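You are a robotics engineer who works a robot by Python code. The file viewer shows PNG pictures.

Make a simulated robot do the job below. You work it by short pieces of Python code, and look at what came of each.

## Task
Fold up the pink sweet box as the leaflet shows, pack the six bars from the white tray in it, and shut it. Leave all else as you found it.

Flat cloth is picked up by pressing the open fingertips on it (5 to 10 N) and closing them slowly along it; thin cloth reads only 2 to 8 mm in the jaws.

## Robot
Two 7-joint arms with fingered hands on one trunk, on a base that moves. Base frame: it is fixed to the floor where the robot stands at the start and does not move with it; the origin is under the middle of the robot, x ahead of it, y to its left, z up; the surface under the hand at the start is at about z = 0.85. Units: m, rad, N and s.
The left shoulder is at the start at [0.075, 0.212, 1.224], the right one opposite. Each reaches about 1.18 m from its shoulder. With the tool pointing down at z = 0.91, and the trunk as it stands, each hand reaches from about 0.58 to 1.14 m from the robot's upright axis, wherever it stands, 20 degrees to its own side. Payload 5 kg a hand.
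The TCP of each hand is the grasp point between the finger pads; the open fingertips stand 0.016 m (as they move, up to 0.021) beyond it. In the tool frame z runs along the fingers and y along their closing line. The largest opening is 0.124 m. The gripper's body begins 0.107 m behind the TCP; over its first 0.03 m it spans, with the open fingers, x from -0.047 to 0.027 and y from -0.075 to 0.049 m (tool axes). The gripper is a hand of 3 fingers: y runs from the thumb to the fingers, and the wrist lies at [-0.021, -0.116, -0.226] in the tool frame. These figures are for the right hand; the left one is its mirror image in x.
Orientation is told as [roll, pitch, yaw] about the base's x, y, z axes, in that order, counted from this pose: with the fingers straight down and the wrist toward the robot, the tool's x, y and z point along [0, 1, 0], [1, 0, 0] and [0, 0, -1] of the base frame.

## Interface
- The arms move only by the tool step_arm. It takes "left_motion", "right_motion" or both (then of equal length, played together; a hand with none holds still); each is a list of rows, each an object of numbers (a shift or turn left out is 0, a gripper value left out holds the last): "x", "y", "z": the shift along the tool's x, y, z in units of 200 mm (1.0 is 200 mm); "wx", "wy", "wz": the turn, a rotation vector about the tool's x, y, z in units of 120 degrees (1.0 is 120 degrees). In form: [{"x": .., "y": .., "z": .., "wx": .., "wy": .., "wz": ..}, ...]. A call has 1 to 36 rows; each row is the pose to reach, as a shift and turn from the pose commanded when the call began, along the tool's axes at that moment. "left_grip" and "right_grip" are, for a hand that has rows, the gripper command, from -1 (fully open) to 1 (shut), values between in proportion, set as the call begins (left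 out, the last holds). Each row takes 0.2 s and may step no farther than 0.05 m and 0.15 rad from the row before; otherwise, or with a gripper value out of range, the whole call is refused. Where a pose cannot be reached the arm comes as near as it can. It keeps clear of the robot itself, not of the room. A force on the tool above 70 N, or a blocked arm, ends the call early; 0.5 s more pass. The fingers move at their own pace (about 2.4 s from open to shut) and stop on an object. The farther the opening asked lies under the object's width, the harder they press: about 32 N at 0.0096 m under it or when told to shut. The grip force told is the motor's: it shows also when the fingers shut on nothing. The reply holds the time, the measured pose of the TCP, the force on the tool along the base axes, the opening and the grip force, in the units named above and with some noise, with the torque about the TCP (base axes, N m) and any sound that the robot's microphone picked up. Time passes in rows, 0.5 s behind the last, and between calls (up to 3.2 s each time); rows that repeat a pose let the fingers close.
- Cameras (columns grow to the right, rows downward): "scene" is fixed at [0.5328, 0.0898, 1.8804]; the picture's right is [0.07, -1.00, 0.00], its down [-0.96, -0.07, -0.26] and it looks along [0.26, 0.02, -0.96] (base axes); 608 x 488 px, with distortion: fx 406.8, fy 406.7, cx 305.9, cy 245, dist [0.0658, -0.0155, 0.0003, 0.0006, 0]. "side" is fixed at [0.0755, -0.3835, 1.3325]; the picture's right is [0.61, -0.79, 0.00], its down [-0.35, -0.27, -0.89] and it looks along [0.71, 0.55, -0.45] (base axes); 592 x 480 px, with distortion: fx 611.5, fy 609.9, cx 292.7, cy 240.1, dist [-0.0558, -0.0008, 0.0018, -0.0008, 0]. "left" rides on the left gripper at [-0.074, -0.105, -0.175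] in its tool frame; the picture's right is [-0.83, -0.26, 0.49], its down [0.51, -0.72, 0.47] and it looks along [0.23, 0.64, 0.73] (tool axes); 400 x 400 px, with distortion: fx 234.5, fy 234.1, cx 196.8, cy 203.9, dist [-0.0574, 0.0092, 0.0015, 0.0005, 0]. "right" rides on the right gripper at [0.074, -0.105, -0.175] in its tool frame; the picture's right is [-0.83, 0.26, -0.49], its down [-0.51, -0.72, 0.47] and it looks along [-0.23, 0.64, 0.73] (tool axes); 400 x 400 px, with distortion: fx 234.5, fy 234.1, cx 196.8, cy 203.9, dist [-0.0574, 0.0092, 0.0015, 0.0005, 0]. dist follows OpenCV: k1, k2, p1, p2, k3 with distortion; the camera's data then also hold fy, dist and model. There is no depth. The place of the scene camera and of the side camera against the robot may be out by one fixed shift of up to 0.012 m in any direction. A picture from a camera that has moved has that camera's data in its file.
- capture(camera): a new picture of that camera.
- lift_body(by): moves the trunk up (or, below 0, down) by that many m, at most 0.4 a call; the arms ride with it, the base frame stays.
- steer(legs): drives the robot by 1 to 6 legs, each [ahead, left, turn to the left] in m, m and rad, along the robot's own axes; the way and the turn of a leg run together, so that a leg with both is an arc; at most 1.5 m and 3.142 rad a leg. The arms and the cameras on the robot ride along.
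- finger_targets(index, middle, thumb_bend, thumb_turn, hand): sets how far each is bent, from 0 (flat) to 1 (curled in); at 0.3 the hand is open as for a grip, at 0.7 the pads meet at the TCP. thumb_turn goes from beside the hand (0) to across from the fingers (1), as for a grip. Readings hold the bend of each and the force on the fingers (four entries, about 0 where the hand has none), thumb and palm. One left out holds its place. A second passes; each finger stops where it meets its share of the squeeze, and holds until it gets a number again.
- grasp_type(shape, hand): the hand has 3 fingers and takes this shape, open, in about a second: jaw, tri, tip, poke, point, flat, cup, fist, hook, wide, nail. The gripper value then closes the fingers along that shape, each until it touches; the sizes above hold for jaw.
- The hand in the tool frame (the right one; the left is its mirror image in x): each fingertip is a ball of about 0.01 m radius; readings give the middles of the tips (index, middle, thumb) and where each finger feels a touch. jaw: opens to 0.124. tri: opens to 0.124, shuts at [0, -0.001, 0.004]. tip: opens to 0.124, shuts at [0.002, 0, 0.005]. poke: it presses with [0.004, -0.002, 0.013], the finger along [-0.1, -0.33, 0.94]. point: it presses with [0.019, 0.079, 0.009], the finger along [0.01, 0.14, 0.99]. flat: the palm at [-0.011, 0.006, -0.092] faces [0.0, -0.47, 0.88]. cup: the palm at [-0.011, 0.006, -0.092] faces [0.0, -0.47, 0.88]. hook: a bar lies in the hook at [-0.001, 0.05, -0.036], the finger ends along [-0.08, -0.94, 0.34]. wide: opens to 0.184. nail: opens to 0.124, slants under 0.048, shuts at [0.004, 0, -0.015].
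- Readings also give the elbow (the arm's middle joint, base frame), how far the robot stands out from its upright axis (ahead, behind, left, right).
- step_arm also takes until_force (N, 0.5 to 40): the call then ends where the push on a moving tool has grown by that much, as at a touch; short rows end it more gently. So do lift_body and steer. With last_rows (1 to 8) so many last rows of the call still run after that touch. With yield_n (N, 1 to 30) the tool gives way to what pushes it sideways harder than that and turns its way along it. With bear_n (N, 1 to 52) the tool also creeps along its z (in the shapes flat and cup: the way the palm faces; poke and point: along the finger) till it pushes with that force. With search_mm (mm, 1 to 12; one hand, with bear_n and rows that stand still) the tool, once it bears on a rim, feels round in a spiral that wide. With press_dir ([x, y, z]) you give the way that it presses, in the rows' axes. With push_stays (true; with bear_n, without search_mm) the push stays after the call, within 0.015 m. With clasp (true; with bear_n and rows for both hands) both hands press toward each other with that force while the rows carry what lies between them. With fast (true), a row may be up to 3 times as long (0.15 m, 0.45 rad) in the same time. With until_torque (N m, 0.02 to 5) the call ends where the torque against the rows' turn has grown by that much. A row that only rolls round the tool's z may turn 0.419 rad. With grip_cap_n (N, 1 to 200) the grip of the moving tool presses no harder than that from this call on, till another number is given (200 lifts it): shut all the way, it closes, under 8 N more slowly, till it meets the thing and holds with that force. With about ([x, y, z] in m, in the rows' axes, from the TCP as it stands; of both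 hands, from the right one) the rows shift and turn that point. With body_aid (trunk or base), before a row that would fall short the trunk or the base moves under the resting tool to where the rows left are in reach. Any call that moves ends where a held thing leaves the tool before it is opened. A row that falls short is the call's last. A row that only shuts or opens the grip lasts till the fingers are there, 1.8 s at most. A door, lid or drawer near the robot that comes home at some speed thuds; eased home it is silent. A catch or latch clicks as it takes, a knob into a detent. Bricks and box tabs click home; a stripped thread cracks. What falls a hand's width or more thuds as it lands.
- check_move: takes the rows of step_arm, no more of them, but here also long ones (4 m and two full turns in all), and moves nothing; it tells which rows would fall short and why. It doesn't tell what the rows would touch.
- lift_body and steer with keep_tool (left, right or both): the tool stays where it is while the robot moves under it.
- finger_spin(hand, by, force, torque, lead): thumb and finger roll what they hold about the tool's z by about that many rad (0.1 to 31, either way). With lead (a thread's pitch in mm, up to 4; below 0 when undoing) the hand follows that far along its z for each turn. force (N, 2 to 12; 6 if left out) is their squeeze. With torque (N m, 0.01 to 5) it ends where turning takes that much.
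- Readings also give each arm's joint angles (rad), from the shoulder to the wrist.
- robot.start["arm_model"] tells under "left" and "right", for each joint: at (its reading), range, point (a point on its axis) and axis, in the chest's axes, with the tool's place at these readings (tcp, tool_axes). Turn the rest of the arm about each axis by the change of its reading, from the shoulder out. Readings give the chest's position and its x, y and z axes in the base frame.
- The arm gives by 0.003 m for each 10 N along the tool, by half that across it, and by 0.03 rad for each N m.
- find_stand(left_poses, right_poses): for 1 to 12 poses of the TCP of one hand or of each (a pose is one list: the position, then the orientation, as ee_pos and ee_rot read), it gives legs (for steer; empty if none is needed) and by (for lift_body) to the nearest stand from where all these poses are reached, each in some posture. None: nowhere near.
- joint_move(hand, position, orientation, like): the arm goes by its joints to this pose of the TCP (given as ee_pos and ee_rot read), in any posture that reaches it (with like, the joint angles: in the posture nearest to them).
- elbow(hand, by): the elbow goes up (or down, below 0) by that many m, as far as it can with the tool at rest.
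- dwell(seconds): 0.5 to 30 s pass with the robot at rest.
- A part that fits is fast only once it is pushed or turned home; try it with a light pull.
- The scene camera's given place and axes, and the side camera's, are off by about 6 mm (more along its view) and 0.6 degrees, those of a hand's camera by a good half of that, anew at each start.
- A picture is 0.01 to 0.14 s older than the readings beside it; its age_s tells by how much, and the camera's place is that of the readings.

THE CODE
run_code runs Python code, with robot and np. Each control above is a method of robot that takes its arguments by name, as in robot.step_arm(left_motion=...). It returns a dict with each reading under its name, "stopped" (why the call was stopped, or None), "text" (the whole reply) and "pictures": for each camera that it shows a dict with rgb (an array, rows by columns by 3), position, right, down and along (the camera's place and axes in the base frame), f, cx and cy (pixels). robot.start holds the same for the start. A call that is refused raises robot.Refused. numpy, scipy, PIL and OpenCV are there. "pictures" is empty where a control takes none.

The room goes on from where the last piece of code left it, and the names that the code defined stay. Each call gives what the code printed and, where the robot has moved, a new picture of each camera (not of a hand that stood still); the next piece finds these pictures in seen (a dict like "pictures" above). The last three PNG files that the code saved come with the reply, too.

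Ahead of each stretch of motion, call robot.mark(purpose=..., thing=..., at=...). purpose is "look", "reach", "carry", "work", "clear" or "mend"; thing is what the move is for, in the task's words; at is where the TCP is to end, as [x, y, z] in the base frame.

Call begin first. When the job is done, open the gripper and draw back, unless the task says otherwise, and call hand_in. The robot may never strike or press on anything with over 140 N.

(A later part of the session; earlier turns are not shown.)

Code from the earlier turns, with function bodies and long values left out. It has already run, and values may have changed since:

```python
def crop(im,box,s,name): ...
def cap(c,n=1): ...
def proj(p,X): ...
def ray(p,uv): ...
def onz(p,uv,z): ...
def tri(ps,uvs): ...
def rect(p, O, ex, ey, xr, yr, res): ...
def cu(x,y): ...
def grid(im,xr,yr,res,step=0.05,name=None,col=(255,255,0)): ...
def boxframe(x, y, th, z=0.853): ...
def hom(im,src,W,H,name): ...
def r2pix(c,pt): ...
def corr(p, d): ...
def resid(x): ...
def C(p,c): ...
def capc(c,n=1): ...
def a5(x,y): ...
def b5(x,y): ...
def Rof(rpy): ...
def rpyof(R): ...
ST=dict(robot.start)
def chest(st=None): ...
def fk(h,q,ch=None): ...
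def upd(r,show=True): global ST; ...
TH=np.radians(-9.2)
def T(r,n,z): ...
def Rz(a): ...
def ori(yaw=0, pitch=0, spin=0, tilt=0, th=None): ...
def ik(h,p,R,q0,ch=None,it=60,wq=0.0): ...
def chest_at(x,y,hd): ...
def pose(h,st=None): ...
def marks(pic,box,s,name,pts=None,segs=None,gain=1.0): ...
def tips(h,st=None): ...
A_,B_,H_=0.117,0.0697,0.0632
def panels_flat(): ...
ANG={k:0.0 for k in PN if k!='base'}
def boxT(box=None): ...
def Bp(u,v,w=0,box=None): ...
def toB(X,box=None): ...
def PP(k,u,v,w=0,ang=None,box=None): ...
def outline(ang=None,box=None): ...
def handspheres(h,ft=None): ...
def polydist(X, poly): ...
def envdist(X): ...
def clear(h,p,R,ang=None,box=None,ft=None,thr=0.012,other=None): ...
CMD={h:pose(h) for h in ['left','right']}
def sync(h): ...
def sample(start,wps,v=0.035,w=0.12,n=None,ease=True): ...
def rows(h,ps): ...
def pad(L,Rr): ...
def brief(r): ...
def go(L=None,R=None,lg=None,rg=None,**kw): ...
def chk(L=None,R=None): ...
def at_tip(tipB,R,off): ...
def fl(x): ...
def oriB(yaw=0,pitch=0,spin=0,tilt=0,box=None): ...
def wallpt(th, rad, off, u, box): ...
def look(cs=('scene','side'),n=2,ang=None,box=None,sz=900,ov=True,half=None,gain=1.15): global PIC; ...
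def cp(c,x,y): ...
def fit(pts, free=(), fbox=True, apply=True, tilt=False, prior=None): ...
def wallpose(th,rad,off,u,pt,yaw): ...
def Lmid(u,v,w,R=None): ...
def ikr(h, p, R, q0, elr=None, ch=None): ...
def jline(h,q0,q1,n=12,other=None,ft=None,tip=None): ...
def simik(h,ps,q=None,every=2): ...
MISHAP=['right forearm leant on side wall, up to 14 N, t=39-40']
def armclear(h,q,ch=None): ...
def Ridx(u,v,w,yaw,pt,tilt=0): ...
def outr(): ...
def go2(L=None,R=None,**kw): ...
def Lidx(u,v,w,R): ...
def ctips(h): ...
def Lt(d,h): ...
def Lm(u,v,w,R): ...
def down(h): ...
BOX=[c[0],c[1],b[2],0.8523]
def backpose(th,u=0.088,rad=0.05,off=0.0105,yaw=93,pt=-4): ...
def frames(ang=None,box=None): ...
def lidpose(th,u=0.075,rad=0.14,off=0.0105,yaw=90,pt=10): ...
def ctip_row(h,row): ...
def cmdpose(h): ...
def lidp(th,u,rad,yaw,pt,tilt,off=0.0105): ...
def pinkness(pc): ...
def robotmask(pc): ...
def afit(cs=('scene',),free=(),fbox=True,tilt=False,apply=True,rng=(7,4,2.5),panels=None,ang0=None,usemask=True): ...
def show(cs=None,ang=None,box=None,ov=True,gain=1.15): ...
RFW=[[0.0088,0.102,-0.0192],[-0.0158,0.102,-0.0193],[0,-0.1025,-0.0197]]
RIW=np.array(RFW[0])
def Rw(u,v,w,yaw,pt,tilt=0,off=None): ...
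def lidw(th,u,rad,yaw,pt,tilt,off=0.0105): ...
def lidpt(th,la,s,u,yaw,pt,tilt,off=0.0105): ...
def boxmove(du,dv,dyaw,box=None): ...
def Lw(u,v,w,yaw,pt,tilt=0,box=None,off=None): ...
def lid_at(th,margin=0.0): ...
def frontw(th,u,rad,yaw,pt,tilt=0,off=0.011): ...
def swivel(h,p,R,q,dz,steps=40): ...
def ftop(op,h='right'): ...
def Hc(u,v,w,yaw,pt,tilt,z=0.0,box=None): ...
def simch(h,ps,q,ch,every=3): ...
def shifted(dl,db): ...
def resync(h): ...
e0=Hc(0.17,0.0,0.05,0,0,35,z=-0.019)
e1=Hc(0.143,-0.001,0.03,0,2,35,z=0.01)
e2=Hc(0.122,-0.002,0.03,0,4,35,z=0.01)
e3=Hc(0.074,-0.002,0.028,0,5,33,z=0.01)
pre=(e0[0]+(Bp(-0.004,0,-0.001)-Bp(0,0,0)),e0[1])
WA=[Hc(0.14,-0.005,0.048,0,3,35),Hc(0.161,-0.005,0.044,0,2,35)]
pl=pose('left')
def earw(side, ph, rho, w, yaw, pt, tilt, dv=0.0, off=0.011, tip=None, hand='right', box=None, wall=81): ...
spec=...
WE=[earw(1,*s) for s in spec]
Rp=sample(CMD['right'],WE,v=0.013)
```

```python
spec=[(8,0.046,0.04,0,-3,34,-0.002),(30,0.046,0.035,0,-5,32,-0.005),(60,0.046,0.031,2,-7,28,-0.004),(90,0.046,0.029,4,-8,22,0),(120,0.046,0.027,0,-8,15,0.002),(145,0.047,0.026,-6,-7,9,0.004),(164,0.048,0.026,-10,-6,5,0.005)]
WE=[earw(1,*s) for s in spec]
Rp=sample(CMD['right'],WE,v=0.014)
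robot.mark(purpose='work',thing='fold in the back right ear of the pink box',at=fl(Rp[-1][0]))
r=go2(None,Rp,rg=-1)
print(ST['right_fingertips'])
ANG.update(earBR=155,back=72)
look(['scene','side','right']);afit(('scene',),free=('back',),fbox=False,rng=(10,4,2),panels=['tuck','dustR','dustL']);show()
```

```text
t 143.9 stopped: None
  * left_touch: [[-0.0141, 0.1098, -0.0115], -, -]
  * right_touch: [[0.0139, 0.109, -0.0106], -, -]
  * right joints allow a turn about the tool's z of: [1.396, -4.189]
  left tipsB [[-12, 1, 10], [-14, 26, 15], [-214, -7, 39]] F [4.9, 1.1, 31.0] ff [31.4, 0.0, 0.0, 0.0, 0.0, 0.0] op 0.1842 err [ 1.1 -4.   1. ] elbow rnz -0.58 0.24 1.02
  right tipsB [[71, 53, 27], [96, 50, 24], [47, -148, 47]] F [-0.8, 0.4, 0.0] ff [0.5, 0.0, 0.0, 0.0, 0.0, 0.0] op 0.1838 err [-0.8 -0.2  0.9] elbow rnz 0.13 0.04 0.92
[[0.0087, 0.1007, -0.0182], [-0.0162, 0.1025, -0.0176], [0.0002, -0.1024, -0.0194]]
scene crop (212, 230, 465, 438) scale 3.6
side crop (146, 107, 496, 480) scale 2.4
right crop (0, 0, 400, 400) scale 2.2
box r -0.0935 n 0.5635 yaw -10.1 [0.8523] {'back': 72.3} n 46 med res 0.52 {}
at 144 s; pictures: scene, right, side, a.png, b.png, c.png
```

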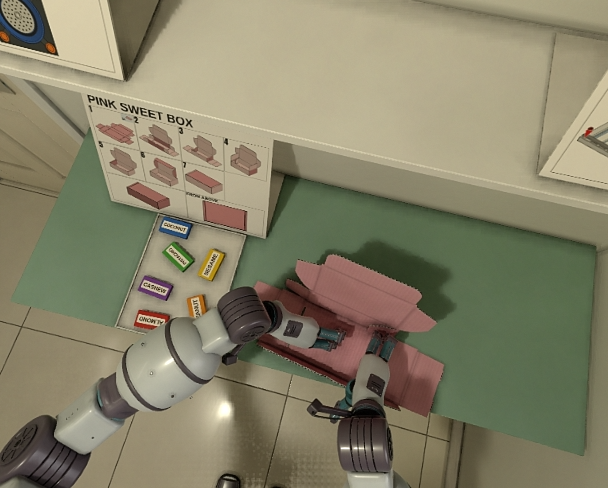

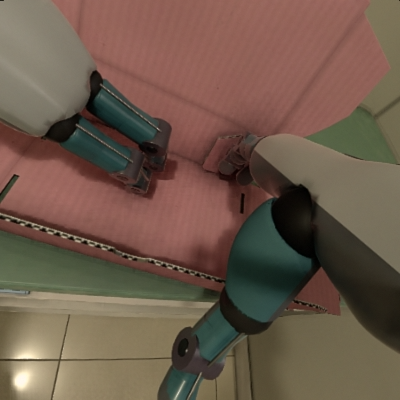

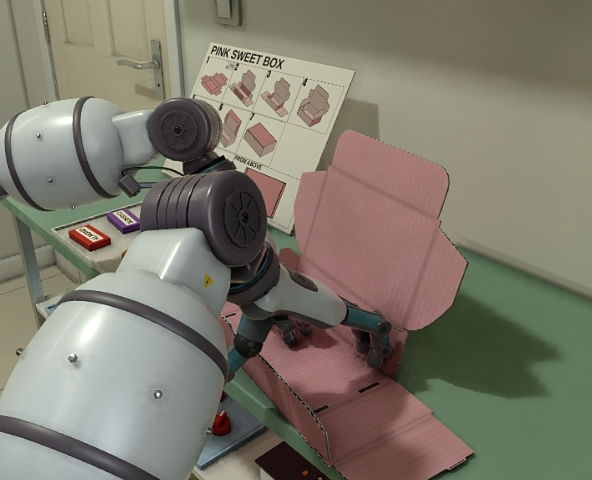

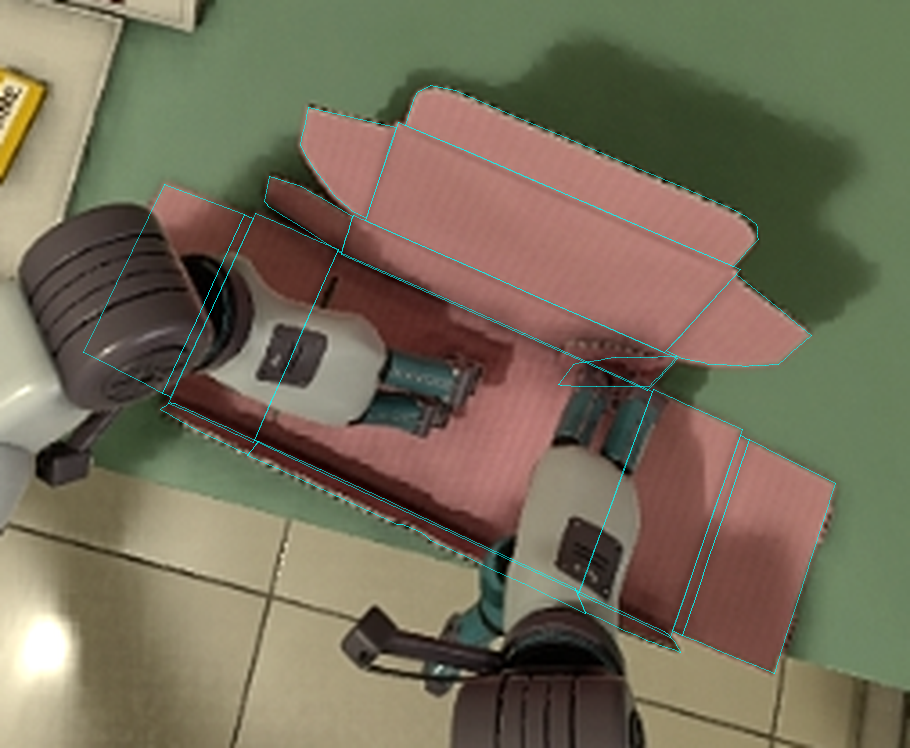

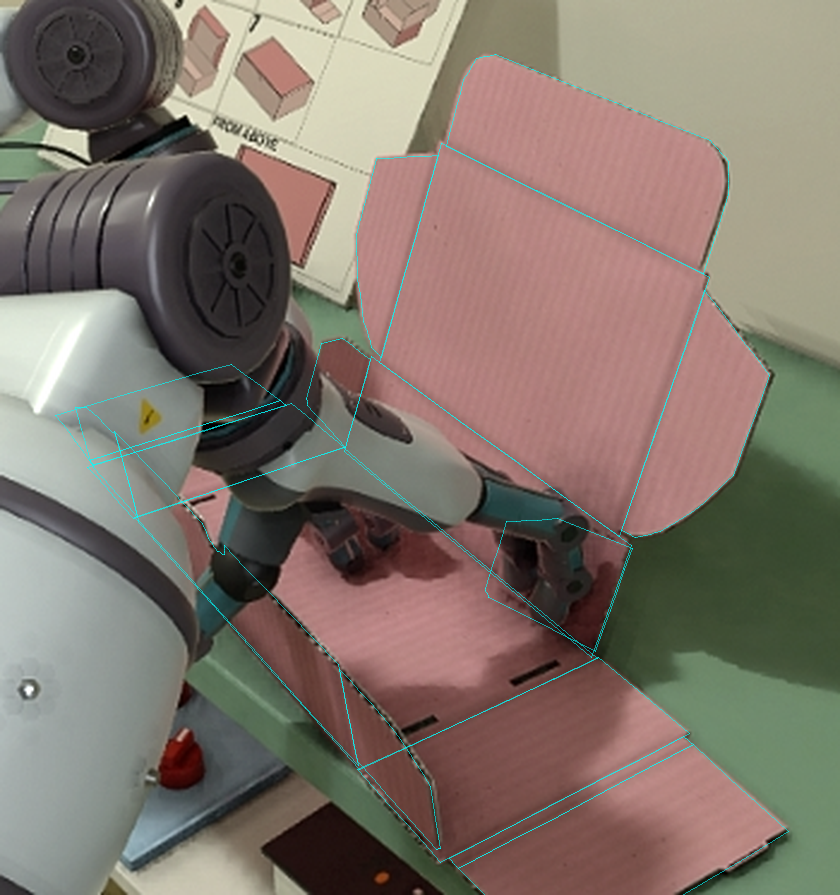

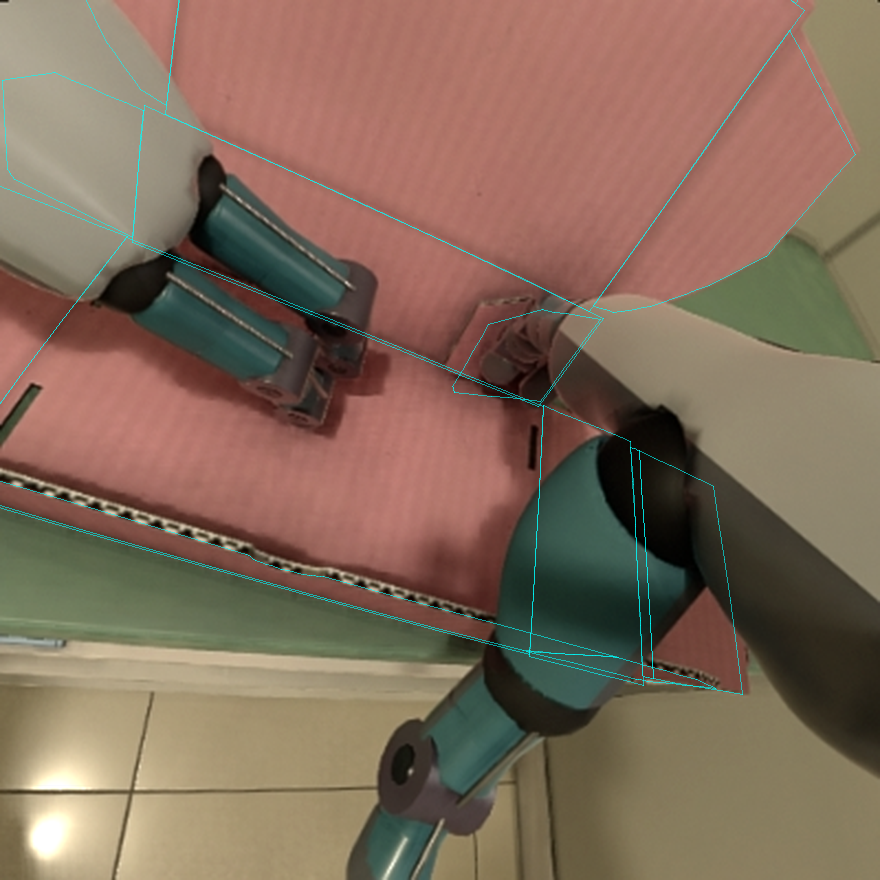

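```python
WA=[earw(1,140,0.047,0.027,-6,-7,8,0.002),earw(1,105,0.047,0.03,-3,-8,8,0),earw(1,75,0.05,0.045,0,-8,6,0),Rw(0.152,-0.03,0.08,2,-7,3),Rw(0.16,-0.085,0.08,3,-5,2),Rw(0.161,-0.1,0.055,3,-4,2),earw(-1,-4,0.046,0.03,3,-4,2,0.003)]
Rp=sample(CMD['right'],WA,v=0.027)
print(len(Rp),[clear('right',*a,ft=RFW,ang={'earBR':88,'back':81},thr=0.005,other=pl) for a in Rp[4:]]);q=simik('right',Rp,every=4)
robot.mark(purpose='reach',thing='front right ear of the pink box',at=fl(Rp[-1][0]))
r=go2(None,Rp)
ANG.update(earBR=88,back=80.5)
look(['scene','side','right']);afit(('scene',),free=('back',),fbox=True,rng=(4,2),panels=['tuck','dustR','dustL','innerR','sideR','innerL']);show()
```

```text
12 [{}, {}, {}, {}, {}, {}, {}, {'middle-earFR': 4.3}]
0 [ 0.38  0.4  -0.25  2.04  0.2  -1.59  0.72] 0.0 el 0.14 0.02 0.92 {}
4 [ 0.31  0.55 -0.12  2.13  0.44 -1.59  0.56] 0.0 el 0.21 -0.01 0.95 {}
8 [ 0.06  0.63 -0.03  2.4   0.41 -1.59  0.59] 0.0 el 0.25 -0.11 0.97 {}
11 [-0.03  0.6  -0.05  2.35  0.32 -1.45  0.57] 0.0001 el 0.23 -0.14 0.96 {}
t 146.7 stopped: None
  * left_touch: [[-0.0139, 0.1107, -0.0118], -, -]
  * right joints allow a turn about the tool's z of: [1.745, -4.189]
  left tipsB [[-13, 2, 10], [-14, 26, 15], [-215, -7, 39]] F [4.8, 1.4, 30.6] ff [31.0, 0.0, 0.0, 0.0, 0.1, 0.1] op 0.1842 err [ 1.2 -3.9  0.8] elbow rnz -0.58 0.24 1.02
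  right tipsB [[159, -92, 30], [183, -90, 26], [178, -295, 42]] F [0.4, 0.1, -0.2] ff [0.1, 0.0, 0.0, 0.1, 0.1, 0.0] op 0.1838 err [-0.1  0.9 -2.1] elbow rnz 0.23 -0.14 0.96
scene crop (212, 246, 465, 438) scale 3.6
side crop (146, 105, 496, 480) scale 2.4
right crop (0, 0, 400, 400) scale 2.2
box r -0.0921 n 0.5613 yaw -9.5 [0.8523] {'back': 73.6} n 56 med res 0.25 {}
at 147 s; pictures: scene, right, side, a.png, b.png, c.png
```

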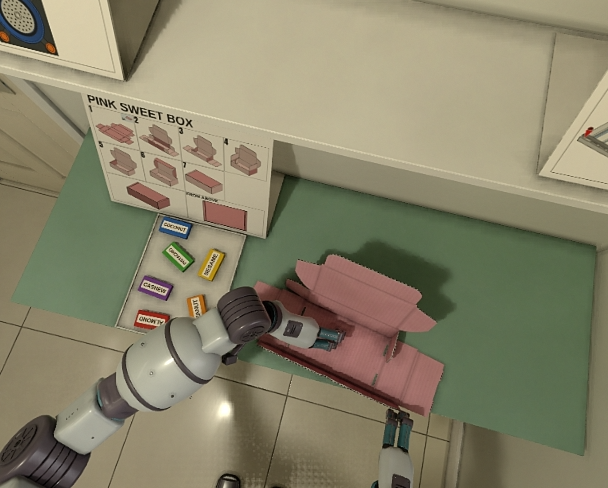

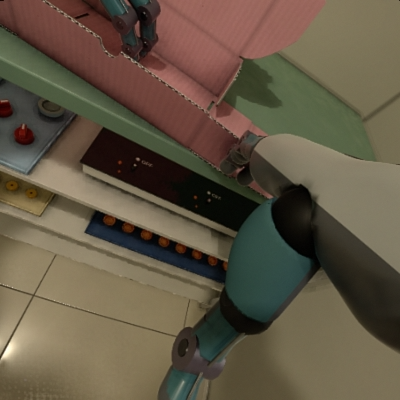

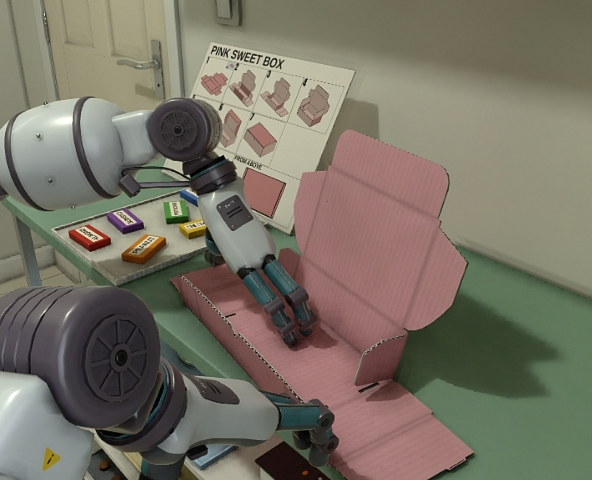

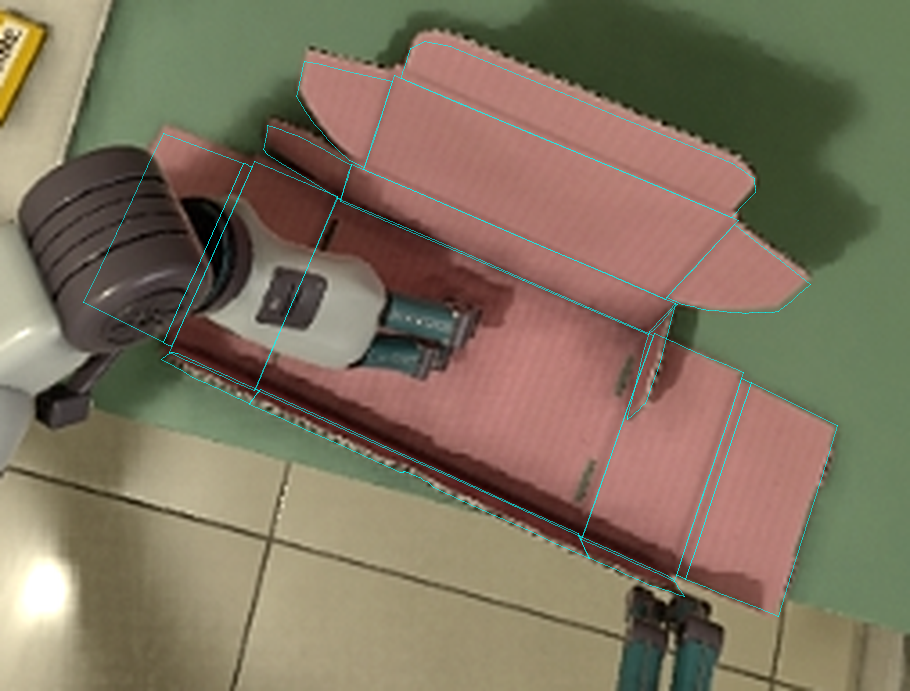

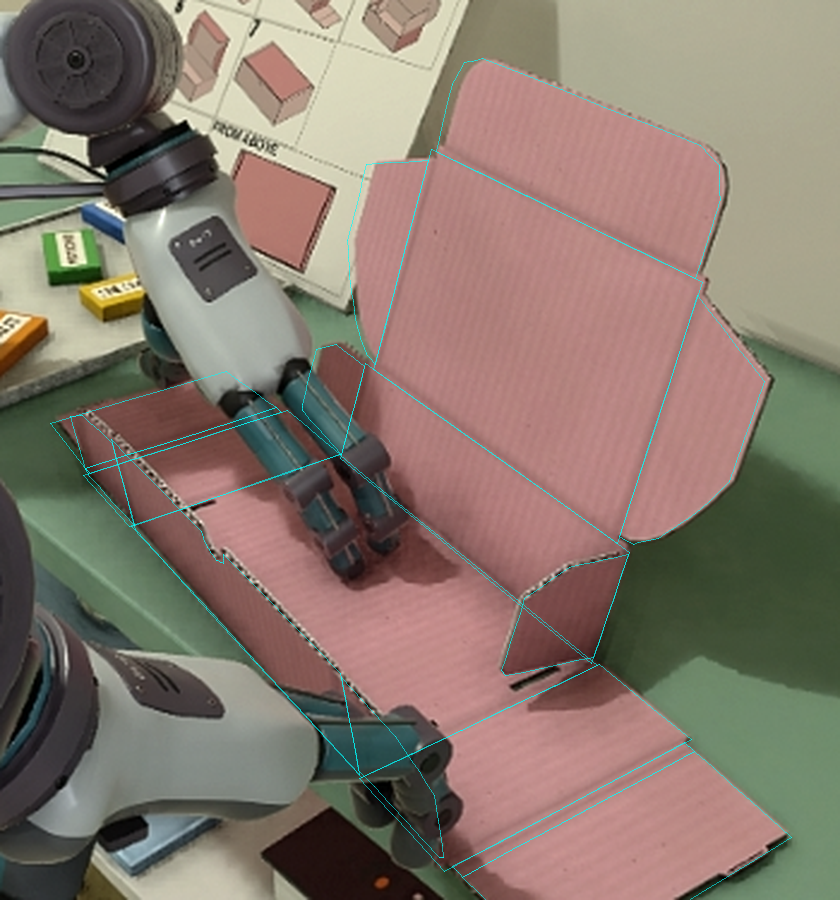

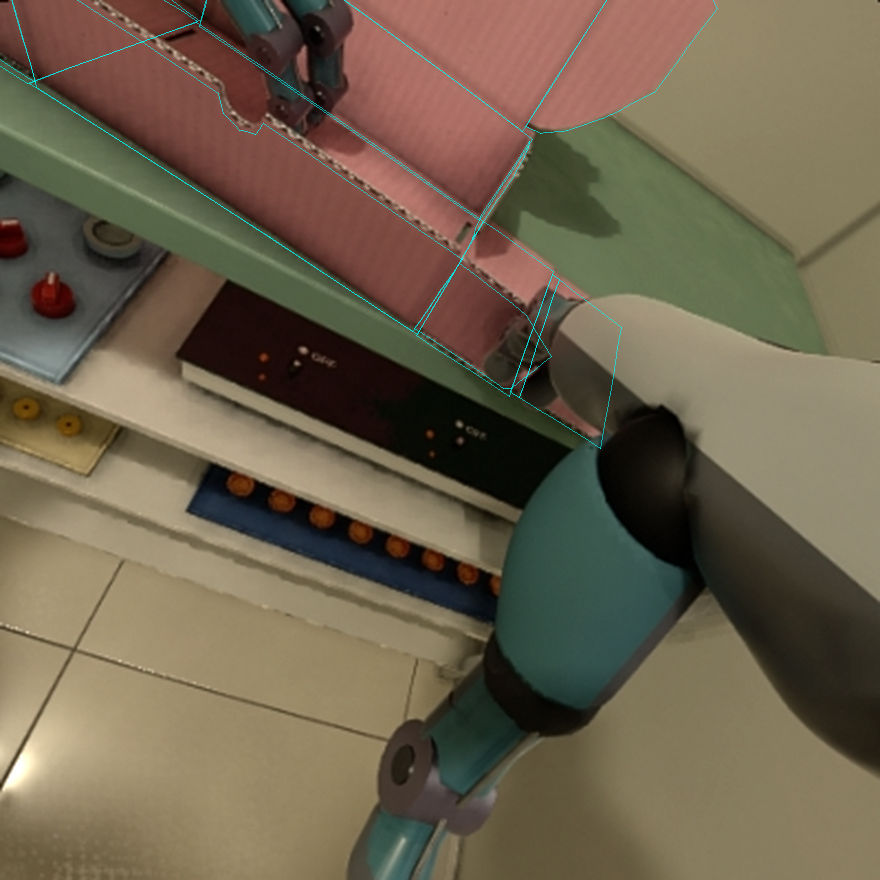

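```python
BOX[:3]=[*T(-0.0935,0.5635,0)[:2],TH+np.radians(-10.1)];ANG.update(back=72.3,earBR=88)
spec=[(25,0.046,0.027,3,-5,2,-0.004),(55,0.046,0.025,3,-7,3,-0.004),(90,0.046,0.024,3,-9,4,0),(120,0.046,0.023,5,-11,3,0.001),(145,0.047,0.022,7,-13,1,0.002),(165,0.048,0.022,9,-14,0,0.004)]
WE=[earw(-1,*s) for s in spec]
for s,a in zip(spec,WE): print(s[0],np.round(toB(a[0]+np.array(RFW)@a[1].T)[:2],3).tolist(),clear('right',*a,ft=RFW,ang={'earFR':s[0]},thr=0.009,other=pl))
Rp=sample(CMD['right'],WE,v=0.015);print(len(Rp));q=simik('right',Rp,every=4)
```

```text
25 [[0.16, -0.061, 0.027], [0.185, -0.059, 0.026]] {'index-earFR': -5.0, 'middle-earFR': 4.9}
55 [[0.149, -0.038, 0.025], [0.174, -0.037, 0.024]] {'index-earFR': -3.5}
90 [[0.125, -0.028, 0.024], [0.15, -0.026, 0.022]] {'index-earFR': 0.0}
120 [[0.101, -0.029, 0.023], [0.125, -0.027, 0.022]] {'index-earFR': -0.7}
145 [[0.082, -0.039, 0.022], [0.106, -0.036, 0.022]] {'index-earFR': -1.9}
165 [[0.07, -0.054, 0.022], [0.095, -0.05, 0.022]] {'index-front': 8.0, 'index-earFR': -3.9, 'middle-earFR': 6.1}
11
0 [-0.01  0.6  -0.05  2.33  0.34 -1.46  0.56] 0.0001 el 0.23 -0.14 0.96 {}
4 [ 0.16  0.57 -0.11  2.21  0.4  -1.53  0.54] 0.0 el 0.22 -0.07 0.95 {}
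8 [ 0.3   0.53 -0.25  2.18  0.39 -1.69  0.54] 0.0 el 0.20 -0.01 0.94 {}
10 [ 0.31  0.53 -0.27  2.21  0.39 -1.72  0.53] 0.0 el 0.20 -0.01 0.94 {}
at 147 s; pictures: none, as the robot has not moved
```

```python
robot.mark(purpose='work',thing='fold in the front right ear of the pink box',at=fl(Rp[-1][0]))
r=go2(None,Rp)
ANG.update(earFR=165,front=76)
look(['scene','side','right'])
```

```text
t 149.6 stopped: None
  * left_touch: [[-0.0145, 0.1101, -0.0122], -, -]
  * right_touch: [[0.0134, 0.0944, -0.0154], -, -]
  * right joints allow a turn about the tool's z of: [0.524, -4.014]
  left tipsB [[-13, 1, 11], [-14, 26, 15], [-215, -7, 39]] F [3.9, 1.7, 32.7] ff [32.1, 0.0, 0.0, 0.0, 0.0, 0.0] op 0.1828 err [ 1.1 -3.8  1.2] elbow rnz -0.59 0.24 1.03
  right tipsB [[70, -55, 24], [95, -50, 21], [110, -249, 71]] F [-0.7, -0.5, 0.4] ff [0.6, 0.0, 0.1, 0.0, 0.0, 0.0] op 0.1837 err [0.1 0.1 0.2] elbow rnz 0.20 -0.01 0.94
scene crop (212, 231, 465, 438) scale 3.6
side crop (146, 107, 496, 480) scale 2.4
right crop (0, 0, 400, 400) scale 2.2
at 150 s; pictures: scene, right, side, a.png, b.png, c.png
```

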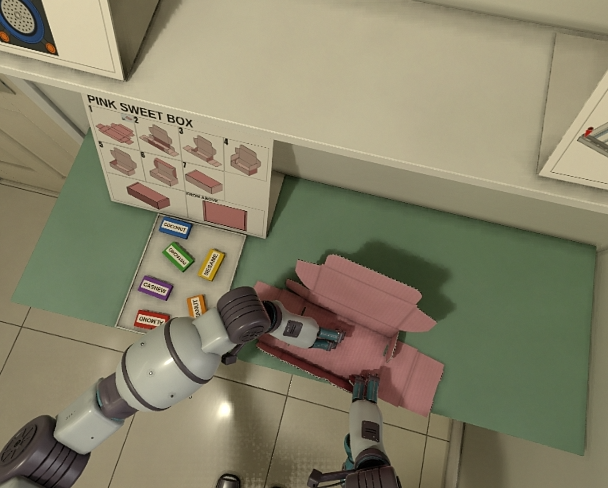

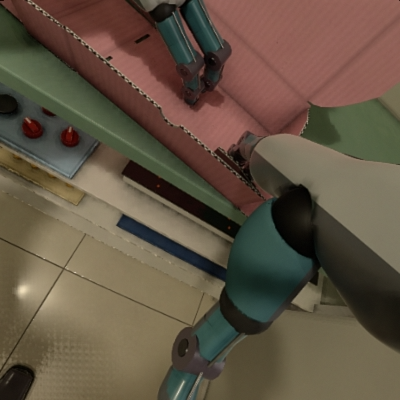

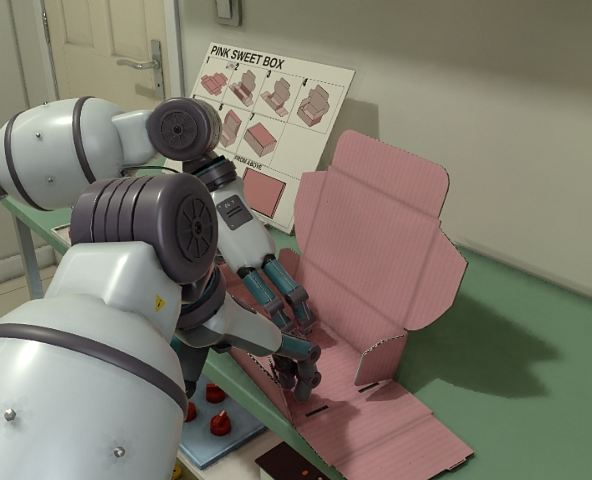

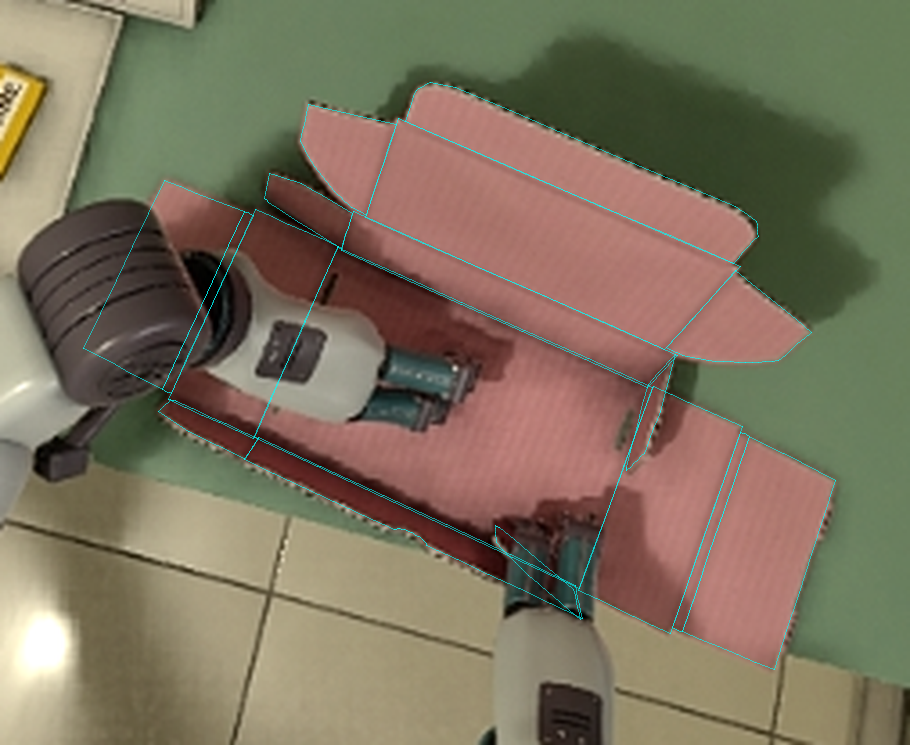

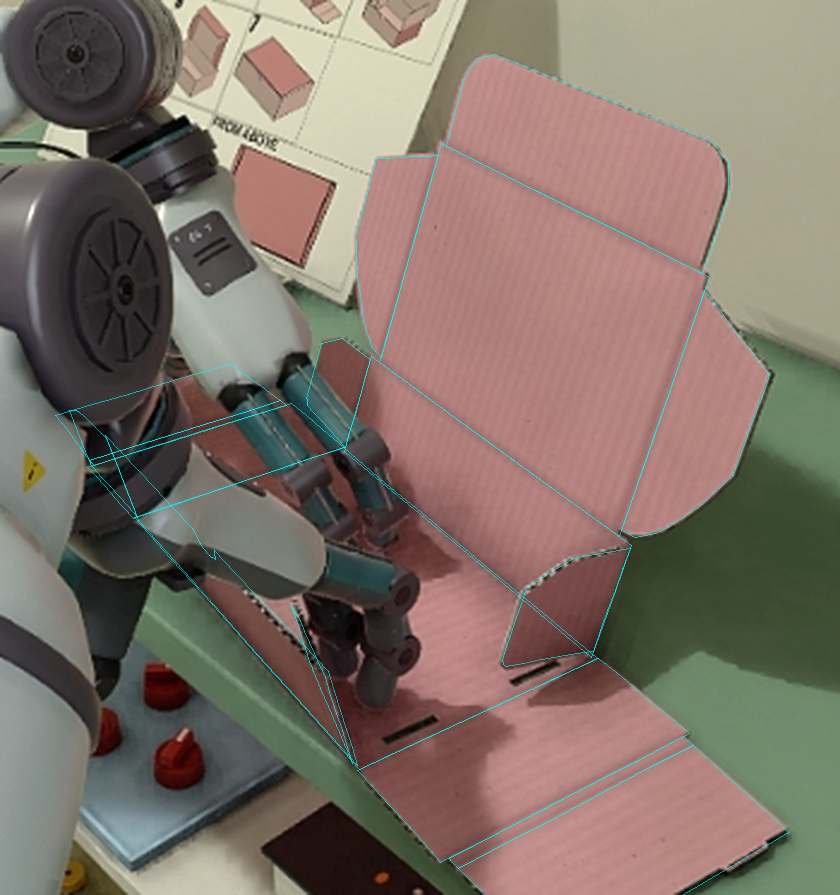

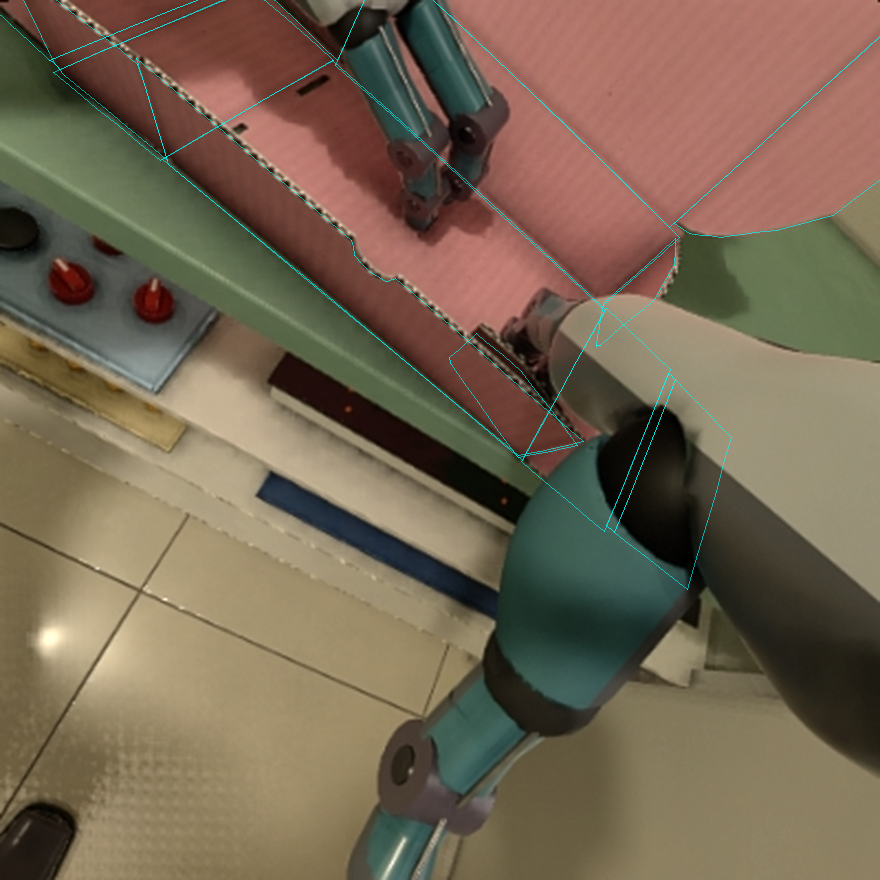

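```python
res=[]
for yaw in(0,15,30,45,60):
  for pt in(-10,0,10,20):
    for tl in(15,25,35,45,55):
      for w in(0.03,0.04):
        m=99
        for th in(72.3,89):
            a=Rw(0.104,B_+w/np.tan(np.radians(th))+0.011,w,yaw,pt,tl)
            c=clear('right',*a,ft=RFW,ang={'back':th,'earFR':86,'earBR':88,'front':75},thr=0.03)
            c2={k:(v+6 if k in('index-back','index-earBR') else v) for k,v in c.items()}
            m=min(m,min(c2.values()))
        res.append((m,yaw,pt,tl,w))
res.sort(reverse=True)
for x in res[:40]: print(x,end=' ')
```

```text
(5.2, 60, 0, 55, 0.04) (5.2, 60, -10, 55, 0.04) (5.2, 45, 0, 55, 0.04) (5.2, 45, -10, 55, 0.04) (5.1, 30, -10, 55, 0.04) (5.0, 60, 10, 55, 0.04) (5.0, 60, 0, 45, 0.03) (5.0, 60, -10, 45, 0.03) (5.0, 45, 0, 45, 0.03) (5.0, 45, -10, 45, 0.03) (4.5, 60, -10, 45, 0.04) (4.2, 60, 0, 45, 0.04) (3.9, 30, 0, 55, 0.04) (3.1, 15, -10, 55, 0.04) (2.9, 30, 10, 55, 0.04) (2.8, 45, 10, 55, 0.04) (2.7, 45, -10, 45, 0.04) (2.3, 30, 20, 55, 0.04) (2.2, 60, 0, 55, 0.03) (2.2, 60, -10, 55, 0.03) (2.2, 45, 0, 55, 0.03) (2.2, 45, -10, 55, 0.03) (2.2, 30, 10, 55, 0.03) (2.2, 30, 0, 55, 0.03) (2.2, 30, 0, 45, 0.03) (2.2, 30, -10, 55, 0.03) (2.2, 15, 0, 55, 0.03) (2.2, 15, -10, 55, 0.03) (2.0, 30, -10, 45, 0.03) (1.5999999999999996, 30, 10, 45, 0.03) (1.4, 45, 0, 45, 0.04) (1.4, 15, 0, 55, 0.04) (1.3, 60, 10, 45, 0.04) (1.1, 0, -10, 55, 0.03) (1.0999999999999996, 15, 10, 55, 0.04) (1.0999999999999996, 15, 10, 55, 0.03) (1.0, 60, -10, 35, 0.03) (1.0, 15, -10, 45, 0.03) (0.7999999999999998, 15, 0, 45, 0.03) (0.7, 60, 0, 35, 0.03)
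at 150 s; pictures: none, as the robot has not moved
```

```python
ANG.update(front=75,earFR=86)
WA=[earw(-1,138,0.047,0.023,8,-12,1,0.001),earw(-1,105,0.047,0.025,10,-10,3,0),earw(-1,78,0.05,0.028,18,-8,5,0),Rw(0.158,0.02,0.034,42,-5,8),Rw(0.165,0.08,0.038,66,-3,11),Rw(0.148,0.11,0.04,82,0,14),Rw(0.11,0.104,0.04,90,0,17),Rw(0.097,0.094,0.04,92,0,17),Rw(0.095,0.0795,0.04,92,0,15)+(0.007,)]
Rp=sample(CMD['right'],WA,v=0.025)
for i,a in enumerate(Rp): print(i,np.round(toB(a[0]+a[1]@RIW),3),clear('right',*a,ft=RFW,thr=0.01,other=pl))
q=simik('right',Rp,every=3)
```

```text
0 [ 0.077 -0.042  0.022] {'middle-earFR': 3.9}
1 [ 0.096 -0.031  0.024] {'middle-earFR': -9.1}
2 [ 0.115 -0.025  0.025] {'index-earFR': -9.4}
3 [ 0.131 -0.028  0.027] {'index-earFR': 2.4}
4 [ 0.141 -0.023  0.029] {}
5 [ 0.149 -0.012  0.03 ] {}
6 [0.154 0.003 0.032] {}
7 [0.157 0.018 0.034] {}
8 [0.161 0.031 0.035] {}
9 [0.166 0.046 0.035] {}
10 [0.168 0.061 0.036] {}
11 [0.167 0.075 0.038] {}
12 [0.161 0.088 0.039] {}
13 [0.153 0.103 0.039] {}
14 [0.146 0.111 0.04 ] {}
15 [0.12  0.109 0.04 ] {}
16 [0.097 0.094 0.04 ] {'index-back': -1.2, 'index-lid': -3.3, 'index-dustR': -3.3, 'palm-dustR': -0.2, 'index-earBR': 5.5}
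17 [0.094 0.088 0.04 ] {'index-back': -7.9, 'index-lid': -10.3, 'index-dustR': -9.8, 'palm-dustR': -7.8, 'index-earBR': 5.2}
18 [0.094 0.082 0.04 ] {'index-back': -10.5, 'index-lid': -9.0, 'middle-lid': 9.9, 'index-dustR': -12.2, 'palm-dustR': -13.9, 'index-earBR': 4.5}
19 [0.095 0.079 0.04 ] {'index-back': -7.9, 'middle-back': 9.0, 'index-lid': -6.2, 'middle-lid': 7.0, 'index-dustR': -9.3, 'middle-dustR': 7.2, 'palm-dustR': -15.1, 'index-earBR': 3.8}
0 [ 0.3   0.53 -0.25  2.19  0.39 -1.69  0.52] 0.0002 el 0.20 -0.01 0.94 {}
3 [ 0.19  0.65 -0.08  2.15  0.62 -1.46  0.33] 0.0 el 0.25 -0.06 0.97 {}
6 [ 0.26  0.76 -0.05  1.94  0.98 -1.32 -0.09] 0.0 el 0.29 -0.03 1.01 {}
9 [ 0.48  0.78 -0.14  1.63  1.25 -1.38 -0.54] 0.0 el 0.30 0.04 1.04 {}
12 [ 0.77  0.71 -0.28  1.25  1.37 -1.55 -0.96] 0.0 el 0.27 0.14 1.06 {}
15 [ 1.08  0.55 -0.43  0.79  1.36 -1.73 -1.32] 0.0 el 0.20 0.25 1.11 {}
18 [ 1.02  0.55 -0.44  0.91  1.37 -1.75 -1.3 ] 0.0 el 0.20 0.24 1.09 {}
19 [ 1.01  0.56 -0.43  0.94  1.37 -1.74 -1.29] 0.0001 el 0.21 0.23 1.09 {}
at 150 s; pictures: none, as the robot has not moved
```

```python
WA=[earw(-1,138,0.047,0.023,8,-12,1,0.001),earw(-1,105,0.047,0.025,10,-10,3,0),earw(-1,78,0.05,0.028,18,-8,6,0),Rw(0.158,0.02,0.034,42,-6,12),Rw(0.165,0.08,0.038,66,-5,17),Rw(0.146,0.11,0.042,82,-3,22),Rw(0.11,0.106,0.043,90,-3,25),Rw(0.099,0.096,0.043,92,-3,25),Rw(0.097,0.0785,0.043,92,-3,22)+(0.006,)]
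for th,v_ in((72.3,0.094),(80,0.0875),(89,0.081)): print(th,clear('right',*Rw(0.098,v_,0.043,92,-3,24),ft=RFW,ang={'back':th},thr=0.012))
Rp=sample(CMD['right'],WA,v=0.025);print(len(Rp));q=simik('right',Rp,every=6)
robot.mark(purpose='work',thing='push the back wall of the pink box upright',at=fl(Rp[-1][0]))
r=go2(None,Rp);print(outr())
ANG.update(back=89)
look(['scene','side','right']);afit(('scene','side'),free=('back','lid'),fbox=False,rng=(8,4,2),panels=['tuck','dustR','dustL'],usemask=False);show()
```

```text
72.3 {'index-back': -1.2, 'index-lid': -0.3, 'index-dustR': 0.6, 'palm-dustR': 8.0, 'index-earBR': 6.7}
80 {'index-back': -1.1, 'index-lid': 2.3, 'index-dustR': 3.1, 'index-earBR': 7.6}
89 {'index-back': -0.5, 'index-lid': 5.8, 'index-dustR': 6.9, 'index-earBR': 8.2}
20
0 [ 0.3   0.53 -0.25  2.19  0.39 -1.69  0.52] 0.0 el 0.20 -0.01 0.94 {}
6 [ 0.29  0.76 -0.05  1.88  1.06 -1.35 -0.14] 0.0 el 0.29 -0.02 1.01 {}
12 [ 0.91  0.65 -0.34  1.04  1.37 -1.69 -1.01] 0.0001 el 0.25 0.19 1.08 {}
18 [ 1.11  0.51 -0.48  0.78  1.33 -1.84 -1.28] 0.0 el 0.18 0.27 1.11 {}
19 [ 1.09  0.52 -0.48  0.8   1.34 -1.84 -1.28] 0.0 el 0.19 0.26 1.11 {}
t 154.1 stopped: None
  * left_touch: [[-0.0128, 0.1099, -0.0116], -, -]
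  * right_touch: [[0.0157, 0.1023, -0.0167], -, -]
  * right joints allow a turn about the tool's z of: [4.014, -0.349]
  left tipsB [[-13, 3, 10], [-14, 26, 15], [-215, -7, 39]] F [4.3, 1.7, 31.6] ff [31.7, 0.0, 0.0, 0.0, 0.1, 0.0] op 0.1835 err [ 0.9 -4.1  1.1] elbow rnz -0.59 0.24 1.03
  right tipsB [[99, 79, 44], [96, 101, 33], [301, 97, 51]] F [1.2, 0.7, 0.5] ff [0.8, 0.1, 0.0, 0.0, 0.1, 0.1] op 0.1837 err [-0.4 -0.   1.2] elbow rnz 0.19 0.27 1.11
0.333
scene crop (212, 257, 465, 438) scale 3.6
side crop (146, 107, 496, 480) scale 2.4
right crop (0, 0, 400, 400) scale 2.2
box r -0.0935 n 0.5635 yaw -10.1 [0.8523] {'back': 85.7, 'lid': -0.2} n 98 med res 0.48 {}
at 154 s; pictures: scene, right, side, a.png, b.png, c.png
```

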